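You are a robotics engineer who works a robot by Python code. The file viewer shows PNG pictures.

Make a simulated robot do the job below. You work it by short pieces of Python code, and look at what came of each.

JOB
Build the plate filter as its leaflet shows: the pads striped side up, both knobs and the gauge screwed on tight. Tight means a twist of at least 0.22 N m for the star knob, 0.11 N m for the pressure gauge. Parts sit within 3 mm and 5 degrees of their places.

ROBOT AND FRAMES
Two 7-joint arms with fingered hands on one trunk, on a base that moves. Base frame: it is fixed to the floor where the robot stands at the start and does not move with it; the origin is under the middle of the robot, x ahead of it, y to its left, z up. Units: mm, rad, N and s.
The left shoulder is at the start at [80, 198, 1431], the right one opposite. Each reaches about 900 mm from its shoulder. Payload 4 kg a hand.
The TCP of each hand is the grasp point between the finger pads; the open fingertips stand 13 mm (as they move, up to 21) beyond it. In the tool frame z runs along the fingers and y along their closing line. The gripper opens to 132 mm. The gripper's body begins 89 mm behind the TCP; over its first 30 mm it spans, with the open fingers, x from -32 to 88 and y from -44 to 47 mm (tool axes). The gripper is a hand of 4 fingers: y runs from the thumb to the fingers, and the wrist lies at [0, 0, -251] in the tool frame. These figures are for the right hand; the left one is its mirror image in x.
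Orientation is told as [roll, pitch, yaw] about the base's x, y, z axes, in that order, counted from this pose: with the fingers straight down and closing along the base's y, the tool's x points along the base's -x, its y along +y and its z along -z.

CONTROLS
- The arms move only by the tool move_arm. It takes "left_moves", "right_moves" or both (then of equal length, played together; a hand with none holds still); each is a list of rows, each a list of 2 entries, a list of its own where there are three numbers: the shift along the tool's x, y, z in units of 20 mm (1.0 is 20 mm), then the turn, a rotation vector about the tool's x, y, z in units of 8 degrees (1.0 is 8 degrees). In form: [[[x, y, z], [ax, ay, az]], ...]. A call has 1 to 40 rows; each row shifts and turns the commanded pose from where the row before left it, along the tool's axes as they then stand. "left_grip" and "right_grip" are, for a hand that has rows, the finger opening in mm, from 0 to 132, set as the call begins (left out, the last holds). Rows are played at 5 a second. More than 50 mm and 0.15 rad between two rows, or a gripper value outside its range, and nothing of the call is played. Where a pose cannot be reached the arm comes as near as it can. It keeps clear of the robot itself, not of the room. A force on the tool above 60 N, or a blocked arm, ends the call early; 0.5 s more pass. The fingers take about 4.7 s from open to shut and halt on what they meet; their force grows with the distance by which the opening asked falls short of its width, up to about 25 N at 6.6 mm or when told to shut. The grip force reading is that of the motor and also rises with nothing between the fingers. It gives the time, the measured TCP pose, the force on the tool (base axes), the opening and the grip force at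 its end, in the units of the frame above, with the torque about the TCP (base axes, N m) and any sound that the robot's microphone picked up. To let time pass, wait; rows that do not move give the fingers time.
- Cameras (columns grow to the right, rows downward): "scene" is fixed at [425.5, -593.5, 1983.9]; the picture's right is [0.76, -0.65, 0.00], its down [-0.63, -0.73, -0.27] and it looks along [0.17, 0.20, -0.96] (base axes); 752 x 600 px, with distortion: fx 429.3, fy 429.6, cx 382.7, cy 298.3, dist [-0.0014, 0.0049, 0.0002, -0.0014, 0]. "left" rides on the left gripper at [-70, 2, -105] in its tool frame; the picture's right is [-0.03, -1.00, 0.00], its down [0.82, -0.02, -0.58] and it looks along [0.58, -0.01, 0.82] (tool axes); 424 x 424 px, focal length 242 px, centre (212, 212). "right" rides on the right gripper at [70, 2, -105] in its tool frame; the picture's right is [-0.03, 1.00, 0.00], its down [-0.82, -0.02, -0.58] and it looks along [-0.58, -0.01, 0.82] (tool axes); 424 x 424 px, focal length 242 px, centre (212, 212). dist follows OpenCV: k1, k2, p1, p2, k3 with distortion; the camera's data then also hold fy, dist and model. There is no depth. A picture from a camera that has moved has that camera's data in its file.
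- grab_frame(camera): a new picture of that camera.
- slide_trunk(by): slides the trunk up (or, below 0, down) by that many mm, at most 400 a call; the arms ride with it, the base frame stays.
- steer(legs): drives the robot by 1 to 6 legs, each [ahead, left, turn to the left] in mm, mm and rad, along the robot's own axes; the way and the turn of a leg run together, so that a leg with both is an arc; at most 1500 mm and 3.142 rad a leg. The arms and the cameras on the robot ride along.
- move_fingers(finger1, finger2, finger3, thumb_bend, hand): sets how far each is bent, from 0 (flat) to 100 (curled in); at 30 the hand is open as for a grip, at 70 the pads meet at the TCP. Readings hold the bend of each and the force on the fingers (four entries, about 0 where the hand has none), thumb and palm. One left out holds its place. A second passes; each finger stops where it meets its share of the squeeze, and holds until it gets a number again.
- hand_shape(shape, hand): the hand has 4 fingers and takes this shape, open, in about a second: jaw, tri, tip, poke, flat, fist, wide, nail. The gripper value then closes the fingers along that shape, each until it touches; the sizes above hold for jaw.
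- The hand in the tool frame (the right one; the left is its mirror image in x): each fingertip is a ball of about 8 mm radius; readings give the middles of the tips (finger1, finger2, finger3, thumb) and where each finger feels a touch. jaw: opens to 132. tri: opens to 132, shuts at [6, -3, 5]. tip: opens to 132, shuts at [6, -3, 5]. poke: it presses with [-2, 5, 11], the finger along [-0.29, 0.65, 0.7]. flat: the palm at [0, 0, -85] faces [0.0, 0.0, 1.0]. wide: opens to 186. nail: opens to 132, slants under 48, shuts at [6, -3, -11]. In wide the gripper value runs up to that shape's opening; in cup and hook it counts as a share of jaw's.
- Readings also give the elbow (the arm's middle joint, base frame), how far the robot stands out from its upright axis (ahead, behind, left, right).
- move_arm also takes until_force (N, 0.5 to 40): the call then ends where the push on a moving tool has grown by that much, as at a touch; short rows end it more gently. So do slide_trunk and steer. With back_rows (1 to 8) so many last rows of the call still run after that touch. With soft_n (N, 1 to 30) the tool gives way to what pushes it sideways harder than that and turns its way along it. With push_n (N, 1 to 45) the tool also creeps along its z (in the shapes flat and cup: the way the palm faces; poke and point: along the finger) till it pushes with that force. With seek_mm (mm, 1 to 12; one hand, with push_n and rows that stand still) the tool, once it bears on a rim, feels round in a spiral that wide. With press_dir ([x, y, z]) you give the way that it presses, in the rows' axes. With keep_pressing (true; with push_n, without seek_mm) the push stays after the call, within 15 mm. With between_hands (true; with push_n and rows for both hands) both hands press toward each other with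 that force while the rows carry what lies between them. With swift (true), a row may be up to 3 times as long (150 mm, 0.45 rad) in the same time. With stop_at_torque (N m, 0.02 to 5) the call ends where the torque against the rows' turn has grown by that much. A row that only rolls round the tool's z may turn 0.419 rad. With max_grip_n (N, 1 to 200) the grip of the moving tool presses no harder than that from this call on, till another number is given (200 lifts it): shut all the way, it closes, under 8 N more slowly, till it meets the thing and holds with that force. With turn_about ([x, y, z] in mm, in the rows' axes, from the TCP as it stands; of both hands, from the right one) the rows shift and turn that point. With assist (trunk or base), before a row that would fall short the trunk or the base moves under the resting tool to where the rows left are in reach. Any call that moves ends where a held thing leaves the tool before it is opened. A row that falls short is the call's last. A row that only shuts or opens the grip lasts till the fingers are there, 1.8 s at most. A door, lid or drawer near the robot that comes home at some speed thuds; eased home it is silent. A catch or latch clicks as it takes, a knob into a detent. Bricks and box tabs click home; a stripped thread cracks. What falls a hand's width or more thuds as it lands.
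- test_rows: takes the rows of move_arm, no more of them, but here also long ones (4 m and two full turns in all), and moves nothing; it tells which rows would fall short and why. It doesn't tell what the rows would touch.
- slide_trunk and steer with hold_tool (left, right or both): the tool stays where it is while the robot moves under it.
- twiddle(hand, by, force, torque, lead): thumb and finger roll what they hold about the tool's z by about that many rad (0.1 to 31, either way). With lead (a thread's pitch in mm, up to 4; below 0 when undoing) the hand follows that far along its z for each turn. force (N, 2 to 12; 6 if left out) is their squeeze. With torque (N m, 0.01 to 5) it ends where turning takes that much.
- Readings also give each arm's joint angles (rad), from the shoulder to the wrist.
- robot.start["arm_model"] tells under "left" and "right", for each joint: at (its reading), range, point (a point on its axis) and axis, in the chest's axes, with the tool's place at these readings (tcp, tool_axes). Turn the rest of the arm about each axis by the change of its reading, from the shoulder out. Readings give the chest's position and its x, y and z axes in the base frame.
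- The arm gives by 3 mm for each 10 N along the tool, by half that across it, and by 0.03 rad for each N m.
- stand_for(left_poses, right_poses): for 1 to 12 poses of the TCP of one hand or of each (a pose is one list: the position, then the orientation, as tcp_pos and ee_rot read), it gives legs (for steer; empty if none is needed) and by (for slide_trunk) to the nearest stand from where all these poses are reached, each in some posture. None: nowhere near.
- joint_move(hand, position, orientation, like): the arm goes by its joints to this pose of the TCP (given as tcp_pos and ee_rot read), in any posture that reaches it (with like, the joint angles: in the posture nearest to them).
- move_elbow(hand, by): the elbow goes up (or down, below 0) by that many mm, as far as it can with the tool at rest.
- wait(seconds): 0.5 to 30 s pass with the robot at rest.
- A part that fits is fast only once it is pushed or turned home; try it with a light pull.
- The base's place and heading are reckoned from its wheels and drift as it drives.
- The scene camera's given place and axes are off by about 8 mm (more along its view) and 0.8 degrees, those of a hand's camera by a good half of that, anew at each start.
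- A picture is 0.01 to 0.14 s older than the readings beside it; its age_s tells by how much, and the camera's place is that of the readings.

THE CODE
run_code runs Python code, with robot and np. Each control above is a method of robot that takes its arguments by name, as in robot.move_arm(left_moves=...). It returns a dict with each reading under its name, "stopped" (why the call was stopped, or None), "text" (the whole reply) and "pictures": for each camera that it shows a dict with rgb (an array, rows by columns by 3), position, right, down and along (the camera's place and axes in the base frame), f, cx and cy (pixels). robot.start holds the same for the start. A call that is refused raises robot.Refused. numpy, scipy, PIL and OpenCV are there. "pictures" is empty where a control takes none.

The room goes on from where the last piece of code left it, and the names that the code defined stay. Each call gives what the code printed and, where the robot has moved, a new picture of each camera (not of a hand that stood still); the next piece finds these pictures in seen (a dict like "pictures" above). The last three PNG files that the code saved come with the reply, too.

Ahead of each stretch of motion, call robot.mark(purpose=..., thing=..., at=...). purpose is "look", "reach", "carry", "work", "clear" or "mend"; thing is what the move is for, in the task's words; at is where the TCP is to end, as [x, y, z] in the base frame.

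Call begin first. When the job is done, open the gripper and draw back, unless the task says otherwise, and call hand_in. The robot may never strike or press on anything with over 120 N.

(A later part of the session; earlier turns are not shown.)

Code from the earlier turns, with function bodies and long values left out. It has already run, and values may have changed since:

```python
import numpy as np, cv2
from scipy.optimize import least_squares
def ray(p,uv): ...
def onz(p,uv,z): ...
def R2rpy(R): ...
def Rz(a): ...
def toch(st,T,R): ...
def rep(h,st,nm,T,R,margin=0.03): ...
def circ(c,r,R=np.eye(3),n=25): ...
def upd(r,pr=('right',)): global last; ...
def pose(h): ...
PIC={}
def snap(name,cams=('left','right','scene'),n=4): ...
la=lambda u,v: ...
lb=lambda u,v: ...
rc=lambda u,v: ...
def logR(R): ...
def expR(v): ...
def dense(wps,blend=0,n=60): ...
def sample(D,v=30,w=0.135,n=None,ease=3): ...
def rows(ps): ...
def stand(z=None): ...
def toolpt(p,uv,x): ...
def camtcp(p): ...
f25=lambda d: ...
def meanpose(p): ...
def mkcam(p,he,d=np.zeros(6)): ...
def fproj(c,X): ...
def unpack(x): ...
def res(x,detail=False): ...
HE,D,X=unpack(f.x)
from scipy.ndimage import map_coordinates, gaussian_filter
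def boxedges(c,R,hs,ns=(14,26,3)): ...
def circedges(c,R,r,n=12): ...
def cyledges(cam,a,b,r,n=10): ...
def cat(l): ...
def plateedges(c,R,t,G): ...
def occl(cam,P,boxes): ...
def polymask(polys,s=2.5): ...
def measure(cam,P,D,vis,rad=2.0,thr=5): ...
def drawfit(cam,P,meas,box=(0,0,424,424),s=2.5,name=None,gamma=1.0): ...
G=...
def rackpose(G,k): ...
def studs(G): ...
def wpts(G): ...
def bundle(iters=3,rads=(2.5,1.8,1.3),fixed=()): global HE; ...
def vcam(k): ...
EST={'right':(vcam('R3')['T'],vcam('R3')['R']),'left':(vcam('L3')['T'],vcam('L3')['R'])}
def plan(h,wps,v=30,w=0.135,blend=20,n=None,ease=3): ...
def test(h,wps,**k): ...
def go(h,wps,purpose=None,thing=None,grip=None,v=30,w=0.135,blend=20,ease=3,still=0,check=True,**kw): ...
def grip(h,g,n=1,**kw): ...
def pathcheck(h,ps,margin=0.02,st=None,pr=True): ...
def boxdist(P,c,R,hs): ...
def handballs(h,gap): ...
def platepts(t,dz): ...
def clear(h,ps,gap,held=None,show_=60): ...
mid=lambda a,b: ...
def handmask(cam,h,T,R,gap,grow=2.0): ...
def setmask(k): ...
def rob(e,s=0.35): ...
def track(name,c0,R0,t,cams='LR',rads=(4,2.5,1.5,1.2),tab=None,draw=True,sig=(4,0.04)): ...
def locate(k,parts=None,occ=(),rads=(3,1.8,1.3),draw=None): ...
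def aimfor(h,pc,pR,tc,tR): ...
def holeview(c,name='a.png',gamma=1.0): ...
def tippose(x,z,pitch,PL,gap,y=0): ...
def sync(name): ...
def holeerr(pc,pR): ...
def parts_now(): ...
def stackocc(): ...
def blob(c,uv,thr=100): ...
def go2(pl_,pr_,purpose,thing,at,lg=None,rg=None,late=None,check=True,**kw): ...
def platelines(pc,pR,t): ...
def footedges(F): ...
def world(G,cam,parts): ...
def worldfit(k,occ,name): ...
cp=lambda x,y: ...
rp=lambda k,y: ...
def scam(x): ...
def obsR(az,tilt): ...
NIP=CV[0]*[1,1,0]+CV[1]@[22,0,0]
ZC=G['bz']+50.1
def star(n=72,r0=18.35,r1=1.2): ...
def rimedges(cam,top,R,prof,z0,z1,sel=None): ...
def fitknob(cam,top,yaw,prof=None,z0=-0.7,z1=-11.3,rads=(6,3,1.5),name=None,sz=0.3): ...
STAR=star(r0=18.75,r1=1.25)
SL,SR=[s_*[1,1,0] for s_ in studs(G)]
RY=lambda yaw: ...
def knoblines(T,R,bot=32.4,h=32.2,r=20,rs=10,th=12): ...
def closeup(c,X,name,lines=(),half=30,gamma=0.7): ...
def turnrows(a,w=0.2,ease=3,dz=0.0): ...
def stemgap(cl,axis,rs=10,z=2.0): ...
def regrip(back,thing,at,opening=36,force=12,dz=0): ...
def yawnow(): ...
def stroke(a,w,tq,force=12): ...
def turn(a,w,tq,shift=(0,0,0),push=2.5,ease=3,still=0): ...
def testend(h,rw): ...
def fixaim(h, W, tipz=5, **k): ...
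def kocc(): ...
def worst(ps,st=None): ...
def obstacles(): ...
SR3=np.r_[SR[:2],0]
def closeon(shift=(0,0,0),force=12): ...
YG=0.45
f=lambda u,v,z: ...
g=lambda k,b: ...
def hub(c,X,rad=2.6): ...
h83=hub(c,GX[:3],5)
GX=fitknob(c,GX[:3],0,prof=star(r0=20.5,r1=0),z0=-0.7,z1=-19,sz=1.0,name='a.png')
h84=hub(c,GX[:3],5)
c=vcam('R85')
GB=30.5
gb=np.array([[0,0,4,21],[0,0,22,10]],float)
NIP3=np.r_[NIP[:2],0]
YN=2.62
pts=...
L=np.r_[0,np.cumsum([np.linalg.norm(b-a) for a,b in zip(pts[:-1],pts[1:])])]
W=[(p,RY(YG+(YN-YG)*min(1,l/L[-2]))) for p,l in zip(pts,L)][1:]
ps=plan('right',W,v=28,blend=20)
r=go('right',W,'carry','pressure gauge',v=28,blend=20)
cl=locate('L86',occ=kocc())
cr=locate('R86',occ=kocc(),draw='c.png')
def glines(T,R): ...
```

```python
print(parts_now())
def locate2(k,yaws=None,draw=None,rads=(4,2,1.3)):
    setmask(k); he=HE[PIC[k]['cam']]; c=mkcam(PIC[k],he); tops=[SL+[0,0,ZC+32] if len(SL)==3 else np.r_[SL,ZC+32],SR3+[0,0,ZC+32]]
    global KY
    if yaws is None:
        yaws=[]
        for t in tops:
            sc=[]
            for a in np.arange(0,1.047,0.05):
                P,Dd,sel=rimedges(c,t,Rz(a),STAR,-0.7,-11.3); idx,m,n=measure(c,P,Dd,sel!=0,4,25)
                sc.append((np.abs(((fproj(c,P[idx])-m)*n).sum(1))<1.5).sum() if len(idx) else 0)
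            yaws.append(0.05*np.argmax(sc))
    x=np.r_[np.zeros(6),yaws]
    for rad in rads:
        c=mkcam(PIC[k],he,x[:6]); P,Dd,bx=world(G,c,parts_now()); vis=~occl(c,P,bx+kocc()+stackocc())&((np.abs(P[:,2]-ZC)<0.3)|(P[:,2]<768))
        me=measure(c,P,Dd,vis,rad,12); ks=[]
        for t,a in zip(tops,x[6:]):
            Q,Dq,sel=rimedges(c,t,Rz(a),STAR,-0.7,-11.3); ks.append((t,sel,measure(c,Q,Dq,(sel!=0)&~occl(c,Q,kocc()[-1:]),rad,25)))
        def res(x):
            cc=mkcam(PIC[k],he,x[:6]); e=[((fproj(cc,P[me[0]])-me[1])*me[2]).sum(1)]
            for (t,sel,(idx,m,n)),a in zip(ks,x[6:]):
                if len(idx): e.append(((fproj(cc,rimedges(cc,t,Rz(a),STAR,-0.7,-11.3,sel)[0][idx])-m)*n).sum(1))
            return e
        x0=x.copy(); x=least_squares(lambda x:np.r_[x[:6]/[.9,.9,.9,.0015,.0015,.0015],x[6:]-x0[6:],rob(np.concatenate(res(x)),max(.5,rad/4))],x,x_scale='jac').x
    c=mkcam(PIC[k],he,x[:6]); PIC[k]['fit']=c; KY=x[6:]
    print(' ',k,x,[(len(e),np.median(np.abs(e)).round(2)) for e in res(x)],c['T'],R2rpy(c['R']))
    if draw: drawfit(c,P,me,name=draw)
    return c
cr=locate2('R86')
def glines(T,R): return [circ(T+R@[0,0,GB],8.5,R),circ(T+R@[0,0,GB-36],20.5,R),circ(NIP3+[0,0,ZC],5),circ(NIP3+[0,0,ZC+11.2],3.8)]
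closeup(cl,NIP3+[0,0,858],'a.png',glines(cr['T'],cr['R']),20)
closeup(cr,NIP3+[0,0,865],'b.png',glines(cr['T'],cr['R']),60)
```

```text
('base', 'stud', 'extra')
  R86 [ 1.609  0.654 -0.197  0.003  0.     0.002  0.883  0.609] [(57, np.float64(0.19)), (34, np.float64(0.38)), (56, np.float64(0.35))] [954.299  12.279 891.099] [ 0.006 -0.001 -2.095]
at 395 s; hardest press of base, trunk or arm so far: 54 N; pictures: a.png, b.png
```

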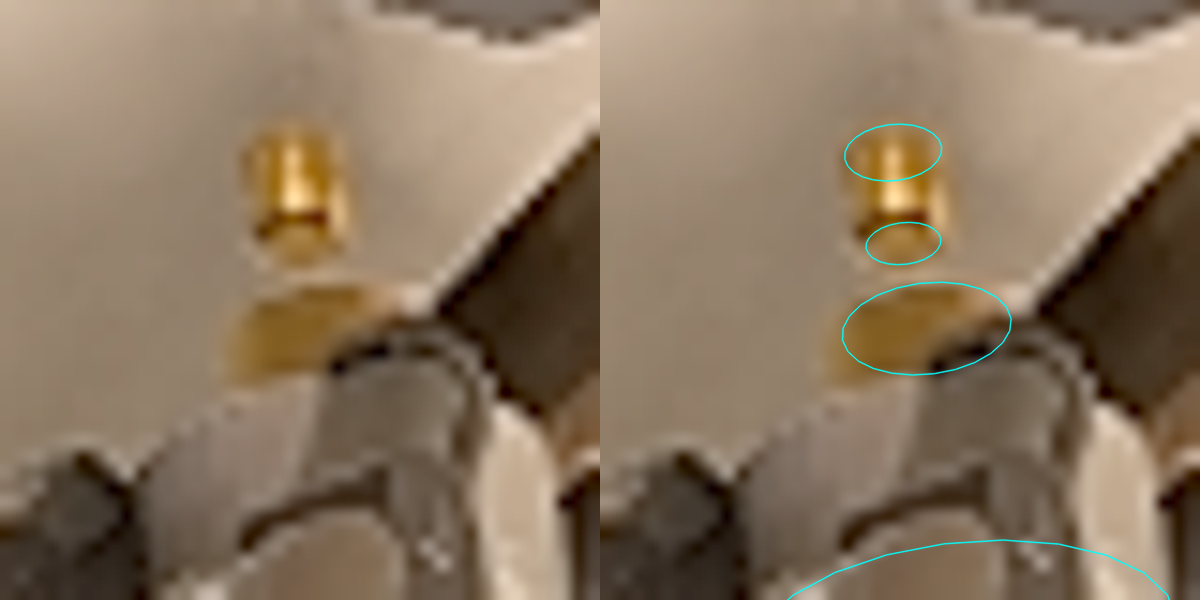

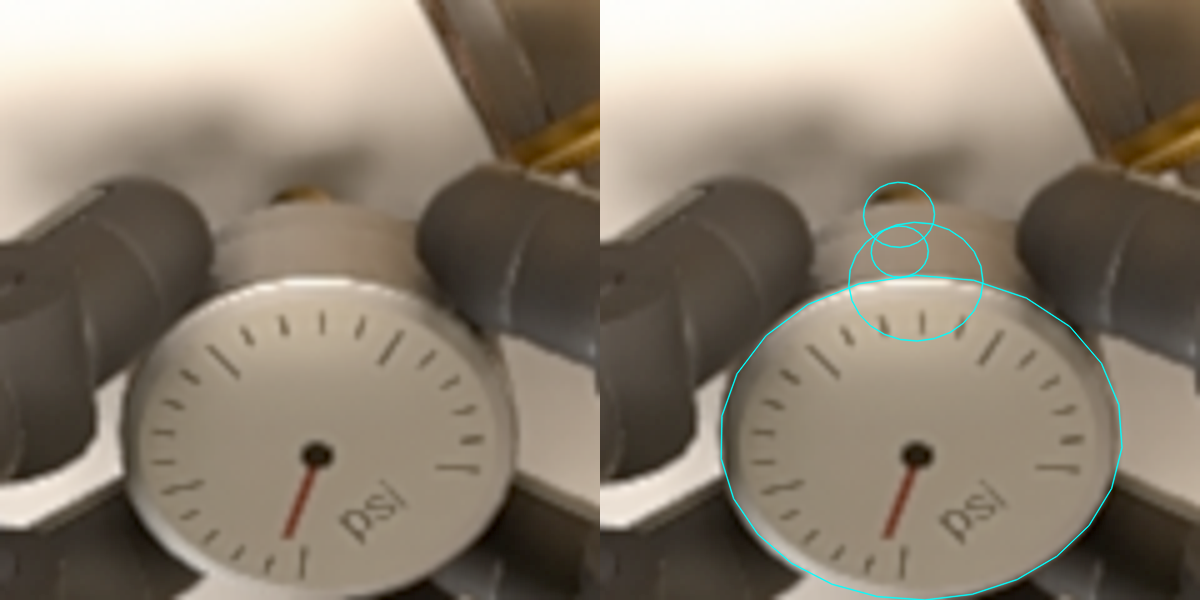

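```python
EST['right']=(cr['T'],cr['R'])
Ta=np.array([953.0,13.1,885.5]); Tb=np.array([953.0,13.1,871.5])
r=go('right',[(Ta,RY(YN)),(Tb,RY(YN))],'carry','pressure gauge',v=1.8,blend=2,until_force=2.5)
snap('87')
cl=locate('L87',occ=kocc()); cr=locate2('R87',KY)
closeup(cl,NIP3+[0,0,852],'a.png',glines(cr['T'],cr['R']),20)
print(hub(cr,cr['T']+[0,0,5],5))
```

```text
t 397.9 stopped: stopped in row 14 (right hand): the force on the tool changed by as much as was asked; the commanded pose now lies on the row's line, as far along as the tool got
  right pos [952.1, 12.6, 874.4] rot [-0.002, -0.001, -2.088] F [2.9, 2.0, -0.3] M [0.03, 0.03, -0.02] gap 22.6 gf 10.3 ff [10.7, 10.2, 8.5, 0.1, 10.8, 0.0] q [-0.674, 0.4, 0.59, 0.787, 2.354, 2.218, -2.742]
   right joints allow a turn about the tool's z of: [5.76, -0.349]
   chest position: [456.5, -118.4, 1316.6]
   hardest press of base, trunk or arm so far: 54 N
   stops so far: 2
   stopped in row 14 (right hand): the force on the tool changed by as much as was asked; the commanded pose now lies on the row's line, as far along as the tool got
  rows 14 reading - aim [-0.9 -0.5  2.9] [0.    0.002 0.004]
  L87 d [ 0.122 -0.191 -1.539 -0.001  0.001  0.001] 326 0.32 tcp [851.7 192.8 994.4] [-0.122  0.443  1.935]
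  R87 [ 2.129  0.446 -1.406  0.002  0.002  0.002  0.949  0.6  ] [(54, np.float64(0.2)), (44, np.float64(0.24)), (59, np.float64(0.25))] [952.774  13.324 873.458] [-0.004 -0.001 -2.086]
[217.547 219.344]
at 398 s; hardest press of base, trunk or arm so far: 54 N; pictures: scene, right, a.png
```

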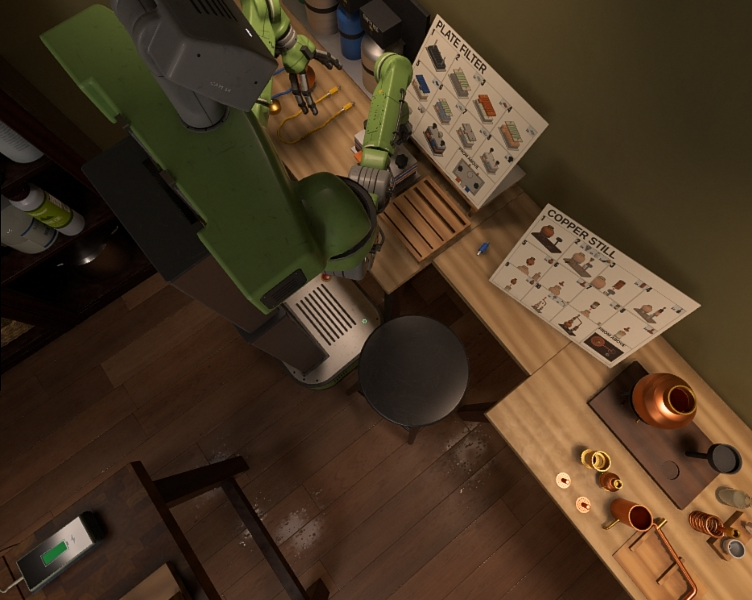

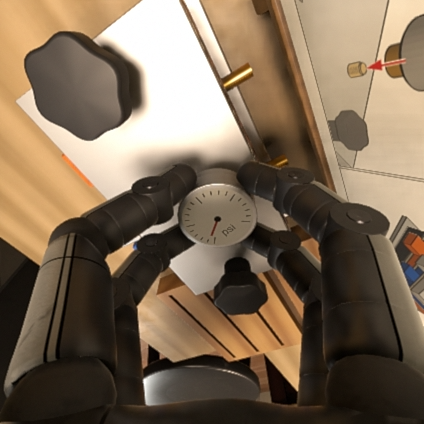

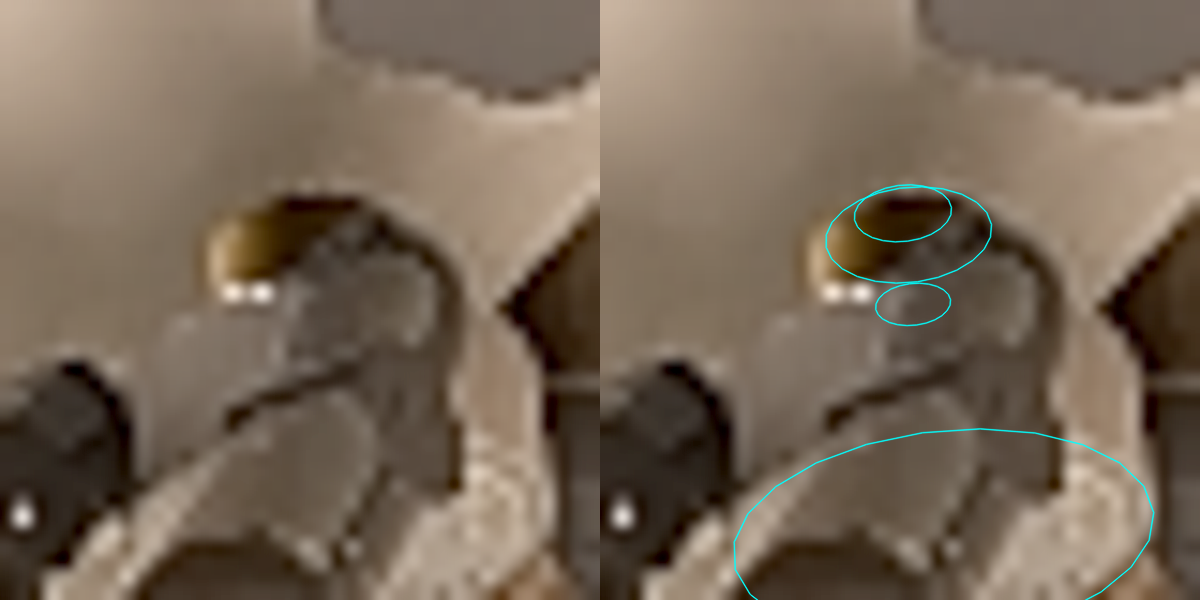

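```python
AT=[952.6,12.9,870.0]
robot.mark(purpose='work',thing='pressure gauge',at=AT)
print(robot.test_rows(right_moves=turnrows(5.24,0.2))['text'])
r=turn(5.24,0.2,0.13,shift=(0.5,0.3,0))
snap('88')
cl=locate('L88',occ=kocc()); cr=locate2('R88',KY)
print(stemgap(cl,NIP3,z=3))
def glines(T,R): return [circ(T+R@[0,0,GB],10,R),circ(T+R@[0,0,GB-36],20.5,R),circ(NIP3+[0,0,ZC],10)]
closeup(cl,NIP3+[0,0,855],'a.png',glines(cr['T'],cr['R']),25)
print(hub(cr,cr['T']+[0,0,5],5))
```

```text
every row is in reach
right fingertips at the last pose, as now bent (base frame): [[959.0, 39.0, 870.0], [977.0, 8.0, 871.0], [945.0, -11.0, 870.0], [927.0, 22.0, 871.0]]
t 404.2 stopped: None
  right pos [951.3, 13.3, 872.9] rot [-0.002, 0.0, -1.047] F [1.2, -2.7, 3.1] M [-0.04, 0.01, 0.03] gap 22.6 gf 11.9 ff [10.7, 13.5, 13.1, 0.1, 15.2, 0.0] q [-0.674, 0.607, 0.079, 1.176, 2.251, 2.37, 2.402]
   right joints allow a turn about the tool's z of: [0.524, -5.585]
   chest position: [457.4, -121.7, 1318.0]
   hardest press of base, trunk or arm so far: 54 N
   stops so far: 2
turned 5.242
  L88 d [-0.281 -0.081 -1.523 -0.001  0.001  0.001] 327 0.26 tcp [851.  192.7 994.6] [-0.123  0.444  1.934]
  R88 [ 0.914  0.416 -0.294  0.    -0.001  0.003  0.94   0.6  ] [(33, np.float64(0.32)), (39, np.float64(0.12))] [952.14   13.501 872.665] [-0.001 -0.001 -1.044]
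(np.float64(3.44), 17)
[216.308 220.271]
at 404 s; hardest press of base, trunk or arm so far: 54 N; pictures: scene, right, a.png
```

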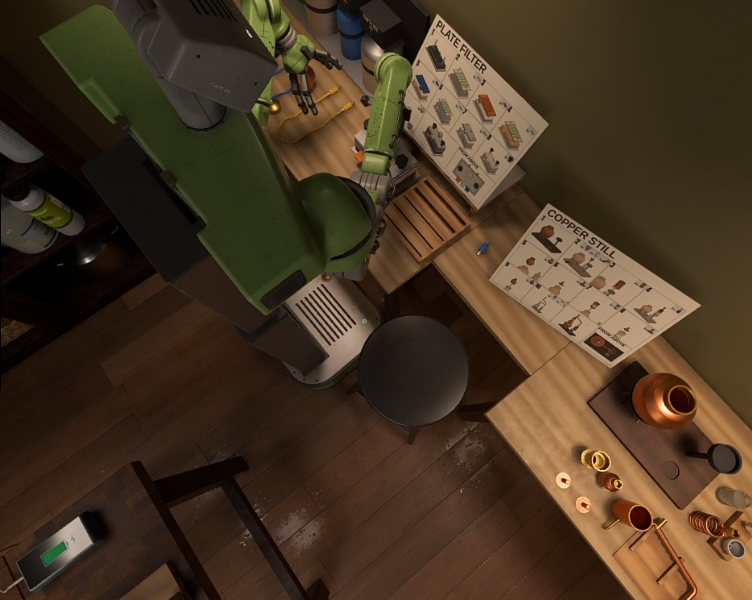

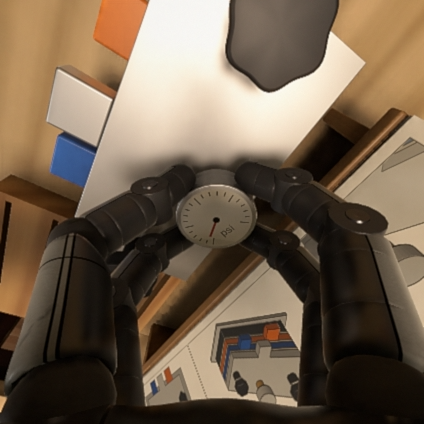

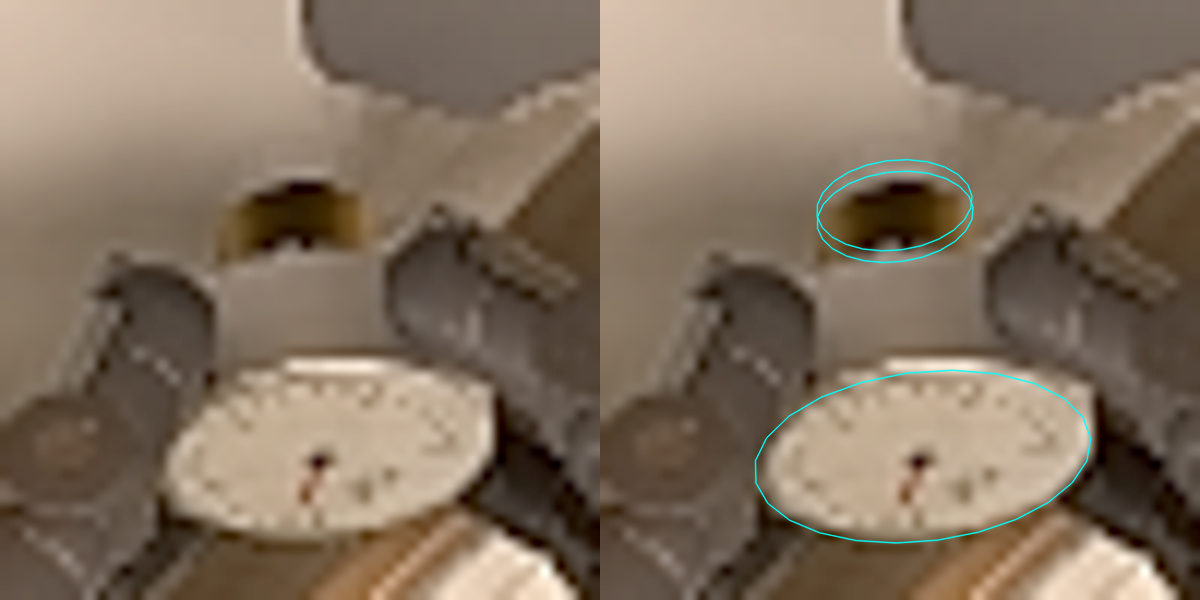

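```python
def needle(c):
    u=hub(c,c['T']+[0,0,5],5); X=onz(c,u,c['T'][2]+5); an=np.arange(0,2*np.pi,0.01); im=c['rgb'].astype(float); red=im[...,0]/(im[...,1]+im[...,2]+1)
    sc=np.array([map_coordinates(red,(fproj(c,X+np.outer(np.arange(5,13,1.0),[np.cos(a),np.sin(a),0]))-0.5).T[::-1],order=1).mean() for a in an]); sc=gaussian_filter(sc,3,mode='wrap')
    a=an[sc.argmax()]; tx=np.arctan2(c['R'][1,0],c['R'][0,0]); return round(a,2),round((a-tx)%(2*np.pi),2),u.round(1)
print(needle(PIC['R87']['fit']),needle(cr))
r=regrip(5.24,'pressure gauge',AT,opening=39,dz=-1.2)
snap('89'); cl=locate('L89',occ=kocc()); cr=locate2('R89',KY); print(needle(cr),stemgap(cl,NIP3,z=3))
d=NIP3[:2]-cr['T'][:2]; print(d)
assert np.linalg.norm(d)<3 and np.linalg.norm(needle(cr)[2]-[216.5,219.4])<8
closeon(np.r_[0.7*d,0])
r=turn(5.24,0.25,0.13)
snap('90'); cl=locate('L90',occ=kocc()); cr=locate2('R90',KY); print(needle(cr),stemgap(cl,NIP3,z=2.5))
closeup(cl,NIP3+[0,0,855],'a.png',glines(cr['T'],cr['R']),25)
```

```text
(np.float64(3.89), np.float64(2.83), array([217.5, 219.3])) (np.float64(4.93), np.float64(2.83), array([216.3, 220.3]))
t 406.2 stopped: None
  right pos [951.6, 13.8, 873.1] rot [-0.001, -0.001, -1.044] F [-0.3, -0.6, -0.2] M [0.0, -0.02, 0.04] gap 39.6 gf 0.0 ff [0.0, 0.0, 0.0, 0.0, 0.0, 0.0] q [-0.674, 0.607, 0.08, 1.176, 2.251, 2.37, 2.398]
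   right joints allow a turn about the tool's z of: [0.524, -5.585]
   chest position: [455.9, -120.2, 1317.2]
   hardest press of base, trunk or arm so far: 54 N
   stops so far: 2
  tips [[17.7, 26.1, 5.0], [-17.9, 27.6, 4.4], [-17.9, -27.4, 5.7], [18.5, -28.2, 4.4]]
t 409.8 stopped: None
  right pos [950.7, 12.9, 872.0] rot [-0.001, -0.003, -2.083] F [-0.2, 0.9, 0.1] M [-0.02, -0.04, 0.0] gap 39.6 gf 0.0 ff [0.0, 0.1, 0.1, 0.1, 0.0, 0.0] q [-0.675, 0.386, 0.649, 0.712, 2.377, 2.18, -2.717]
   right joints allow a turn about the tool's z of: [5.76, -0.349]
   chest position: [455.9, -120.2, 1317.2]
   hardest press of base, trunk or arm so far: 54 N
   stops so far: 2
  L89 d [-0.248 -0.03  -1.404 -0.001  0.001  0.001] 325 0.25 tcp [851.  193.  994.6] [-0.122  0.444  1.934]
  R89 [ 1.716  0.95  -0.558  0.001  0.003  0.001  0.947  0.595] [(53, np.float64(0.2)), (51, np.float64(0.27)), (55, np.float64(0.2))] [952.035  13.967 871.804] [-0.003 -0.005 -2.083]
(np.float64(4.92), np.float64(3.86), array([219.6, 220. ])) (np.float64(3.05), 17)
[ 0.518 -1.122]
t 411.0 stopped: None
  right pos [951.7, 13.4, 873.4] rot [-0.002, -0.006, -2.089] F [-0.2, -0.8, 1.2] M [-0.02, -0.03, -0.03] gap 23.7 gf 8.0 ff [6.7, 5.6, 7.1, 0.0, 4.8, 0.0] q [-0.674, 0.386, 0.649, 0.712, 2.377, 2.18, -2.716]
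   right joints allow a turn about the tool's z of: [5.76, -0.349]
   chest position: [456.0, -120.4, 1317.2]
   hardest press of base, trunk or arm so far: 54 N
   stops so far: 2
t 416.2 stopped: None
  right pos [952.3, 12.4, 869.4] rot [0.001, -0.001, -1.048] F [0.0, -1.9, 2.4] M [-0.06, -0.04, 0.04] gap 24.1 gf 11.5 ff [11.7, 10.4, 13.8, 0.1, 10.2, 0.0] q [-0.672, 0.586, 0.112, 1.157, 2.264, 2.353, 2.414]
   right joints allow a turn about the tool's z of: [0.524, -5.585]
   chest position: [456.5, -119.5, 1316.7]
   hardest press of base, trunk or arm so far: 54 N
   stops so far: 2
turned 5.242
  L90 d [-0.141 -0.089 -1.566 -0.001  0.001  0.001] 326 0.28 tcp [851.1 192.6 994.6] [-0.123  0.443  1.934]
  R90 [ 0.82   0.286  0.323  0.    -0.001  0.003  0.941  0.595] [(33, np.float64(0.28)), (37, np.float64(0.18))] [952.259  12.784 870.435] [ 0.003 -0.001 -1.045]
(np.float64(6.0), np.float64(3.9), array([217. , 220.2])) (np.float64(2.39), 17)
at 416 s; hardest press of base, trunk or arm so far: 54 N; pictures: scene, a.png
```

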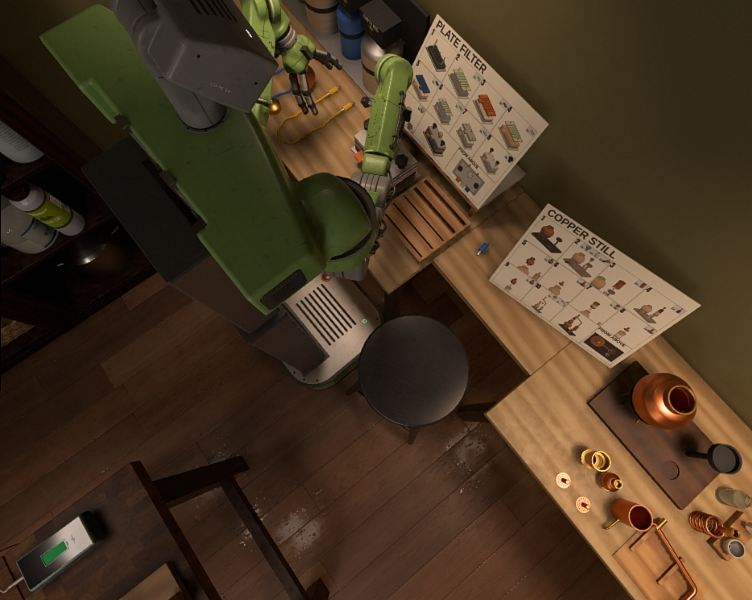

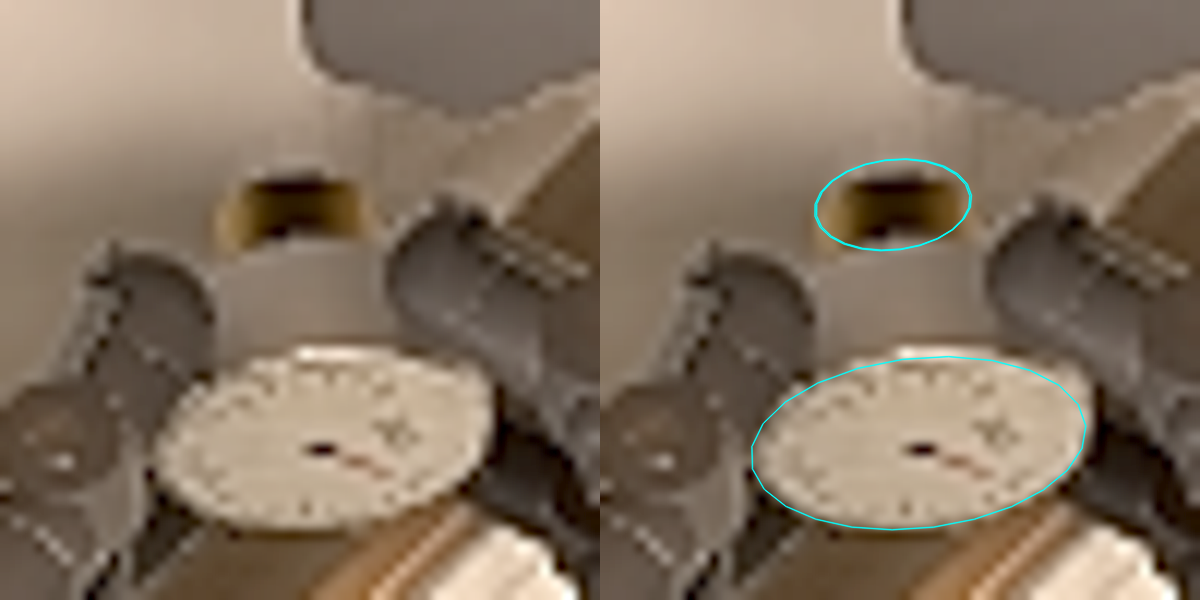

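```python
r=regrip(5.24,'pressure gauge',AT,opening=39,dz=-2.2)
closeon()
r=turn(5.24,0.24,0.13)
snap('91'); cl=locate('L91',occ=kocc()); cr=locate2('R91',KY); print(needle(cr),stemgap(cl,NIP3,z=1.5))
closeup(cl,NIP3+[0,0,855],'a.png',glines(cr['T'],cr['R']),25)
```

```text
t 417.6 stopped: None
  right pos [951.6, 12.8, 869.2] rot [0.002, 0.002, -1.043] F [0.0, -0.6, 0.5] M [0.03, -0.02, -0.02] gap 38.3 gf 0.0 ff [0.1, 0.0, 0.0, 0.1, 0.1, 0.0] q [-0.674, 0.586, 0.112, 1.157, 2.269, 2.349, 2.412]
   right joints allow a turn about the tool's z of: [0.524, -5.585]
   chest position: [456.2, -120.8, 1315.9]
   hardest press of base, trunk or arm so far: 54 N
   stops so far: 2
  tips [[17.8, 27.7, 4.2], [-18.3, 28.3, 6.3], [-17.8, -28.4, 5.1], [19.2, -26.4, 4.8]]
t 421.2 stopped: None
  right pos [952.3, 12.8, 872.3] rot [0.004, -0.006, -2.089] F [0.5, 0.4, -0.2] M [-0.04, 0.02, -0.01] gap 39.1 gf 0.2 ff [0.0, 0.0, 0.0, 0.1, 0.0, 0.1] q [-0.674, 0.37, 0.691, 0.674, 2.386, 2.159, -2.702]
   right joints allow a turn about the tool's z of: [5.76, -0.349]
   chest position: [456.1, -120.9, 1315.9]
   hardest press of base, trunk or arm so far: 54 N
   stops so far: 2
t 422.7 stopped: None
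  right pos [952.5, 13.3, 872.1] rot [0.001, -0.001, -2.09] F [-1.0, -1.0, -0.2] M [0.0, 0.01, -0.04] gap 22.1 gf 9.0 ff [6.8, 8.0, 7.0, 0.1, 7.5, 0.0] q [-0.675, 0.368, 0.691, 0.679, 2.389, 2.155, -2.7]
   right joints allow a turn about the tool's z of: [5.76, -0.349]
   chest position: [456.4, -121.0, 1315.9]
   hardest press of base, trunk or arm so far: 54 N
   stops so far: 2
t 428.0 stopped: None
  right pos [951.6, 13.3, 870.0] rot [0.0, 0.004, -1.05] F [0.3, -2.5, 3.5] M [-0.02, -0.01, 0.02] gap 22.8 gf 11.8 ff [11.3, 12.3, 12.5, 0.1, 11.8, 0.1] q [-0.67, 0.576, 0.133, 1.143, 2.272, 2.347, 2.417]
   right joints allow a turn about the tool's z of: [0.524, -5.585]
   chest position: [456.4, -120.7, 1318.4]
   hardest press of base, trunk or arm so far: 54 N
   stops so far: 2
turned 5.243
  L91 d [-0.08  -0.122 -1.624 -0.001  0.001  0.001] 326 0.28 tcp [851.1 192.5 994.6] [-0.123  0.443  1.934]
  R91 [ 1.641  0.318  0.168  0.    -0.001  0.002  0.939  0.595] [(33, np.float64(0.31)), (37, np.float64(0.13))] [952.066  12.48  870.133] [ 0.002  0.004 -1.047]
(np.float64(0.79), np.float64(4.98), array([217.5, 218.8])) (np.float64(1.16), 17)
at 428 s; hardest press of base, trunk or arm so far: 54 N; pictures: scene, a.png
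```

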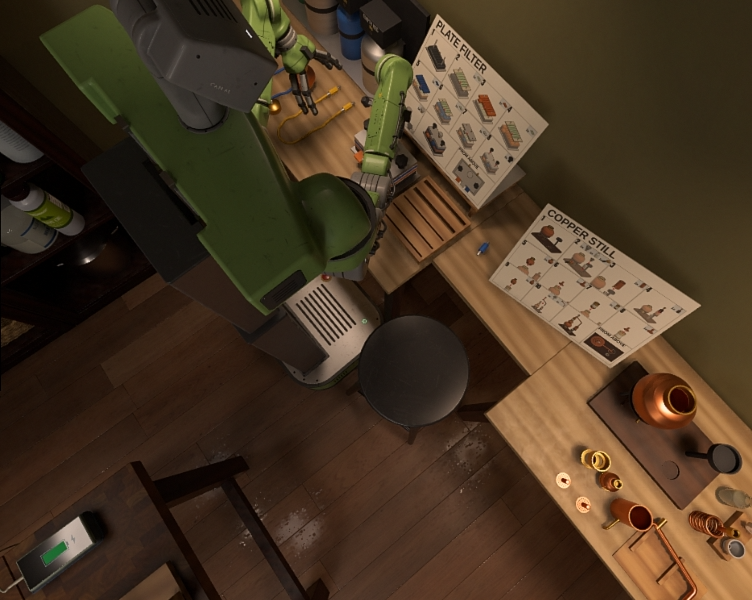

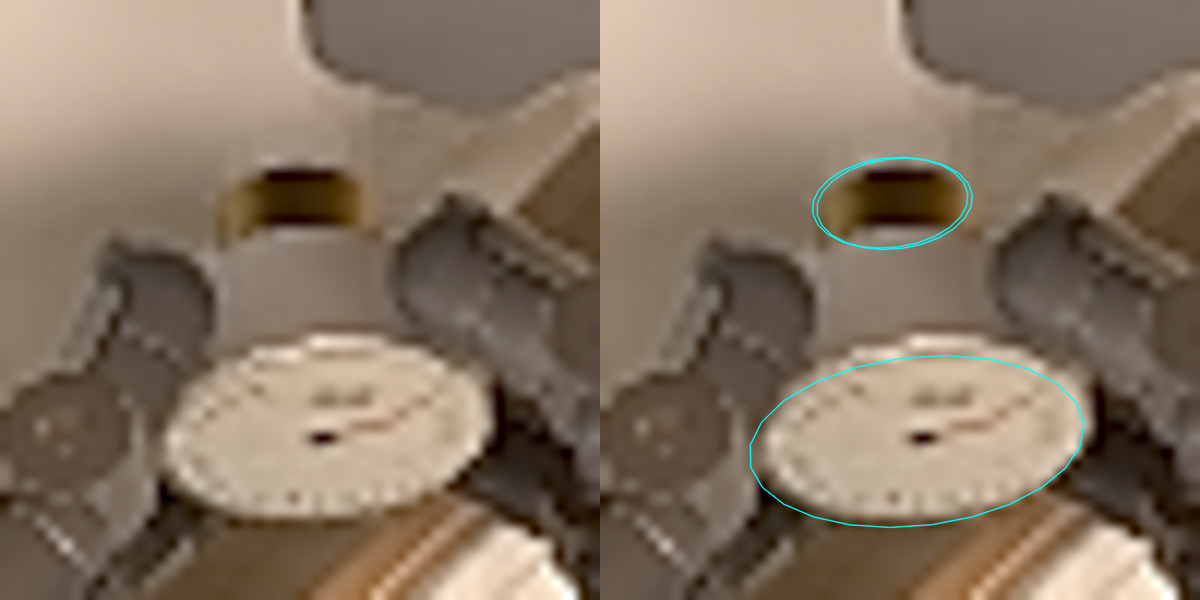

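```python
r=regrip(5.24,'pressure gauge',AT,opening=39,dz=-0.5)
closeon(force=14)
r=turn(5.24,0.15,0.13)
snap('92'); cl=locate('L92',occ=kocc()); cr=locate2('R92',KY); print(needle(cr),stemgap(cl,NIP3,z=0.5))
closeup(cl,NIP3+[0,0,855],'a.png',glines(cr['T'],cr['R']),25)
```

```text
t 430.2 stopped: None
  right pos [951.6, 13.2, 870.4] rot [0.0, 0.003, -1.05] F [0.1, 0.1, -0.3] M [0.01, 0.01, 0.04] gap 39.9 gf 0.1 ff [0.0, 0.1, 0.1, 0.0, 0.1, 0.0] q [-0.668, 0.574, 0.136, 1.145, 2.269, 2.353, 2.412]
   right joints allow a turn about the tool's z of: [0.524, -5.585]
   chest position: [455.5, -120.0, 1317.1]
   hardest press of base, trunk or arm so far: 54 N
   stops so far: 2
  tips [[17.9, 26.6, 5.1], [-17.8, 28.5, 5.1], [-17.8, -27.6, 4.7], [18.5, -27.7, 4.8]]
t 433.8 stopped: None
  right pos [949.7, 12.9, 867.7] rot [0.002, 0.001, -2.086] F [0.3, 0.5, 0.8] M [0.0, 0.01, 0.02] gap 39.5 gf 0.1 ff [0.1, 0.0, 0.1, 0.0, 0.0, 0.0] q [-0.675, 0.358, 0.707, 0.661, 2.403, 2.135, -2.691]
   right joints allow a turn about the tool's z of: [5.76, -0.349]
   chest position: [455.5, -120.0, 1317.1]
   hardest press of base, trunk or arm so far: 54 N
   stops so far: 2
t 435.5 stopped: None
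  right pos [951.6, 13.1, 868.9] rot [0.002, 0.003, -2.088] F [2.3, -1.8, -0.5] M [-0.02, -0.02, 0.01] gap 23.9 gf 12.1 ff [8.2, 9.7, 7.1, 0.0, 8.2, 0.1] q [-0.674, 0.358, 0.707, 0.663, 2.403, 2.135, -2.686]
   right joints allow a turn about the tool's z of: [5.76, -0.349]
   chest position: [455.9, -120.3, 1317.1]
   hardest press of base, trunk or arm so far: 54 N
   stops so far: 2
t 440.8 stopped: stopped in row 24 (right hand): the torque grew by the amount asked; the commanded pose is now the measured one
  right pos [952.2, 12.8, 867.7] rot [-0.001, 0.003, 1.074] F [2.2, 1.4, -0.7] M [-0.01, -0.06, -0.13] gap 23.3 gf 14.1 ff [10.7, 16.4, 11.6, 0.0, 15.0, 0.1] q [-0.672, 0.49, 0.344, 0.979, 2.309, 2.283, 0.337]
   right joints allow a turn about the tool's z of: [2.618, -3.491]
   chest position: [456.0, -119.5, 1317.1]
   hardest press of base, trunk or arm so far: 54 N
   stops so far: 2
   stopped in row 24 (right hand): the torque grew by the amount asked; the commanded pose is now the measured one
turned 3.121
  L92 d [-0.202 -0.176 -1.507 -0.001  0.001  0.001] 329 0.26 tcp [851.2 193.3 994.4] [-0.122  0.444  1.935]
  R92 [-0.115 -1.152  0.035  0.001 -0.001  0.     1.161  0.603] [(32, np.float64(0.29)), (5, np.float64(0.37)), (43, np.float64(0.11))] [951.831  11.917 868.338] [-0.002  0.001  1.075]
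(np.float64(3.89), np.float64(5.96), array([216.4, 219.8])) (np.float64(0.32), 17)
at 441 s; hardest press of base, trunk or arm so far: 54 N; pictures: scene, right, a.png
```

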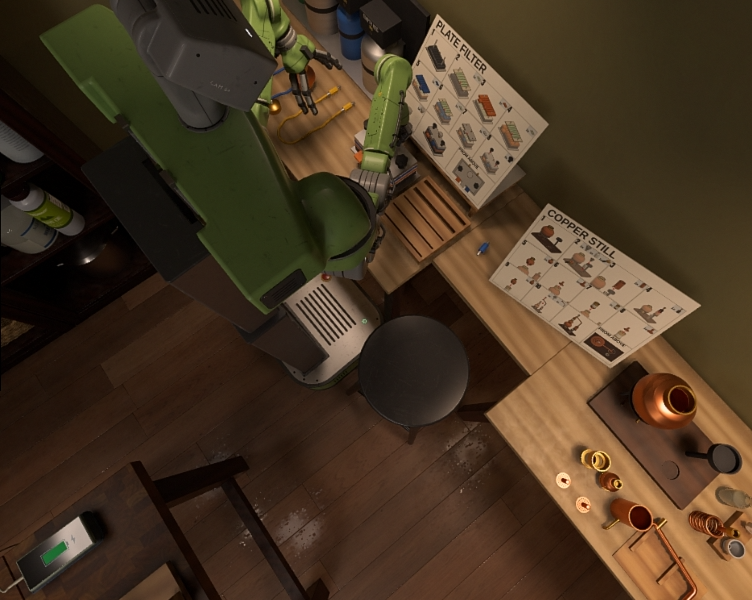

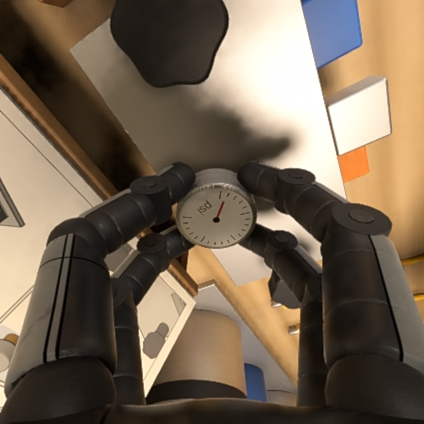

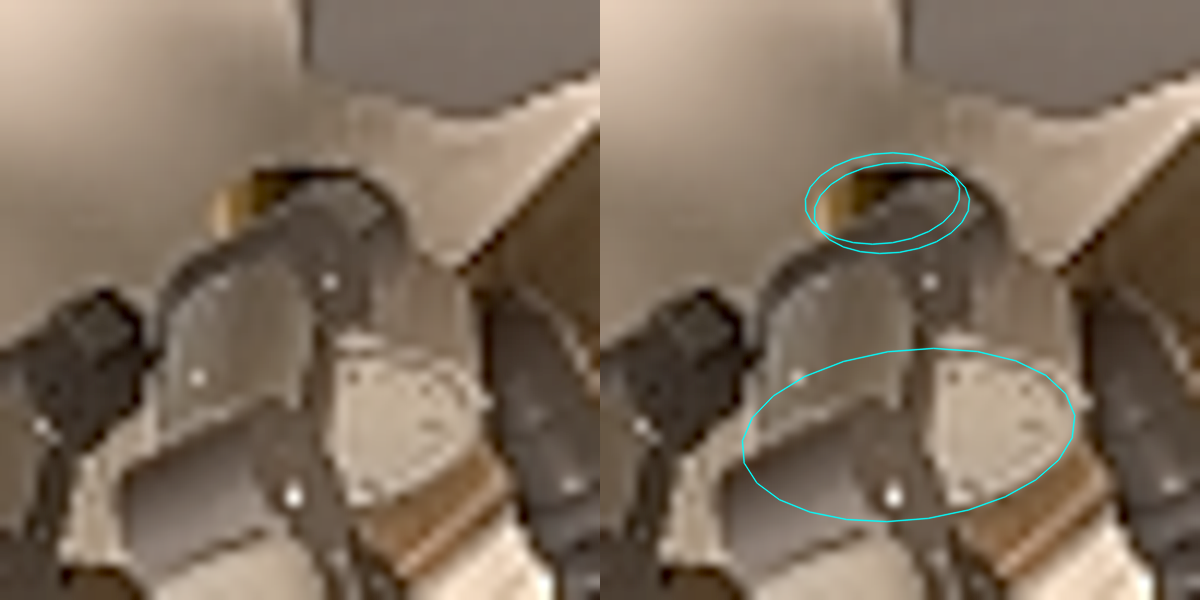

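```python
r=turn(0.12,0.04,0.36,shift=(0.3,0.2,0),ease=1,still=3)
snap('93'); cl=locate('L93',occ=kocc()); cr=locate2('R93',[0.94,0.6]); print(needle(cr))
print(r['right_mean force'],[robot.grab_frame(camera='right').get('right_torque') for _ in range(3)])
```

```text
t 442.1 stopped: stopped in row 5 (right hand): the torque grew by the amount asked; the commanded pose is now the measured one
  right pos [952.5, 12.7, 867.9] rot [0.001, 0.004, 1.013] F [-1.2, -1.5, 0.6] M [0.01, 0.01, 0.28] gap 23.2 gf 14.3 ff [16.6, 12.8, 15.9, 0.0, 13.1, 0.0] q [-0.672, 0.497, 0.333, 0.981, 2.313, 2.281, 0.4]
   right joints allow a turn about the tool's z of: [2.618, -3.491]
   chest position: [455.2, -120.1, 1317.1]
   hardest press of base, trunk or arm so far: 54 N
   stops so far: 2
   stopped in row 5 (right hand): the torque grew by the amount asked; the commanded pose is now the measured one
turned 0.061
  L93 d [-0.326 -0.028 -1.372 -0.001  0.001  0.001] 325 0.23 tcp [850.7 193.1 994.7] [-0.123  0.444  1.934]
  R93 [-0.158 -1.191 -0.144  0.002 -0.001 -0.001  0.94   0.6  ] [(32, np.float64(0.31)), (43, np.float64(0.11))] [952.088  11.827 868.473] [0.001 0.001 1.011]
(np.float64(3.88), np.float64(6.01), array([216.9, 219.6]))
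Traceback (most recent call last):
  File "code124", line 3, in <module>
    print(r['right_mean force'],[robot.grab_frame(camera='right').get('right_torque') for _ in range(3)])
          ~^^^^^^^^^^^^^^^^^^^^
KeyError: 'right_mean force'
at 442 s; hardest press of base, trunk or arm so far: 54 N; pictures: scene, right
```

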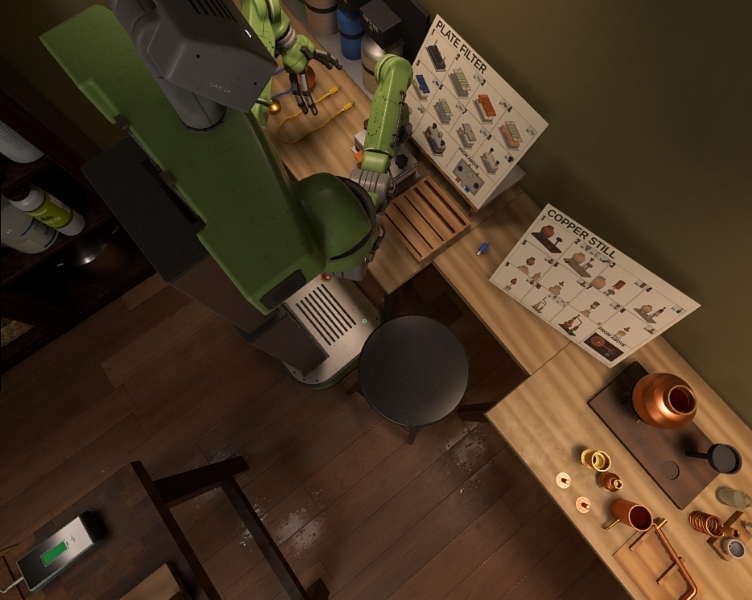

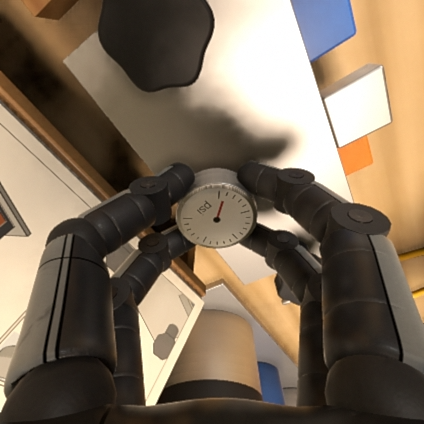

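```python
robot.mark(purpose='clear',thing='pressure gauge',at=[930.0,-130.0,990.0])
r=grip('right',50,1)
snap('94'); cl=locate('L94',occ=kocc()); cr=locate2('R94',[0.94,0.6]); print(needle(cr),stemgap(cl,NIP3,z=0.3))
ln=[circ(NIP3+[0,0,ZC],10),circ(NIP3+[0,0,ZC+36],20.5)]
closeup(cl,NIP3+[0,0,855],'a.png',ln,25)
closeup(cr,NIP3+[0,0,870],'b.png',ln,60)
print(fitknob(cr,NIP3+[0,0,ZC+35],0,prof=star(r0=20.5,r1=0),z0=-0.7,z1=-19,sz=3))
for k in('L88','L90','L91'):
    c_=PIC[k]['fit']; u=hub(c_,NIP3+[0,0,877],1.6); o,v=ray(c_,u); t=((NIP3-o)[:2]@v[:2])/(v[:2]@v[:2]); print(k,u,o+t*v)
```

```text
t 443.6 stopped: None
  right pos [954.3, 13.0, 867.8] rot [0.0, 0.0, 1.002] F [0.7, -1.0, -1.1] M [0.02, -0.01, -0.01] gap 51.3 gf 0.0 ff [0.0, 0.0, 0.0, 0.0, 0.1, 0.0] q [-0.672, 0.497, 0.333, 0.981, 2.313, 2.281, 0.41]
   right joints allow a turn about the tool's z of: [2.618, -3.491]
   chest position: [455.5, -119.9, 1317.1]
   hardest press of base, trunk or arm so far: 54 N
   stops so far: 2
  tips [[18.1, 32.0, 4.9], [-17.8, 33.7, 4.9], [-18.0, -33.2, 4.7], [19.4, -33.2, 4.9]]
  L94 d [-0.305 -0.072 -1.337 -0.001  0.001  0.001] 326 0.25 tcp [850.9 193.  994.8] [-0.123  0.444  1.934]
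  R94 [-0.667 -0.989  0.266  0.001 -0.001 -0.     1.082  0.602] [(31, np.float64(0.31)), (9, np.float64(0.37)), (42, np.float64(0.17))] [952.389  12.105 868.407] [ 0.    -0.001  1.002]
(np.float64(3.89), np.float64(6.03), array([217.2, 218.9])) (np.float64(-2.1), 7)
  knob fit [952.884  12.433 874.234  -0.004] 64 0.27 mean -0.07
[952.884  12.433 874.234  -0.004]
L88 [209.68  208.497] [952.181  12.647 877.82 ]
L90 [209.741 207.5  ] [952.467  12.799 876.268]
L91 [211.473 214.158] [953.596  13.408 887.696]
at 444 s; hardest press of base, trunk or arm so far: 54 N; pictures: scene, right, a.png, b.png
```

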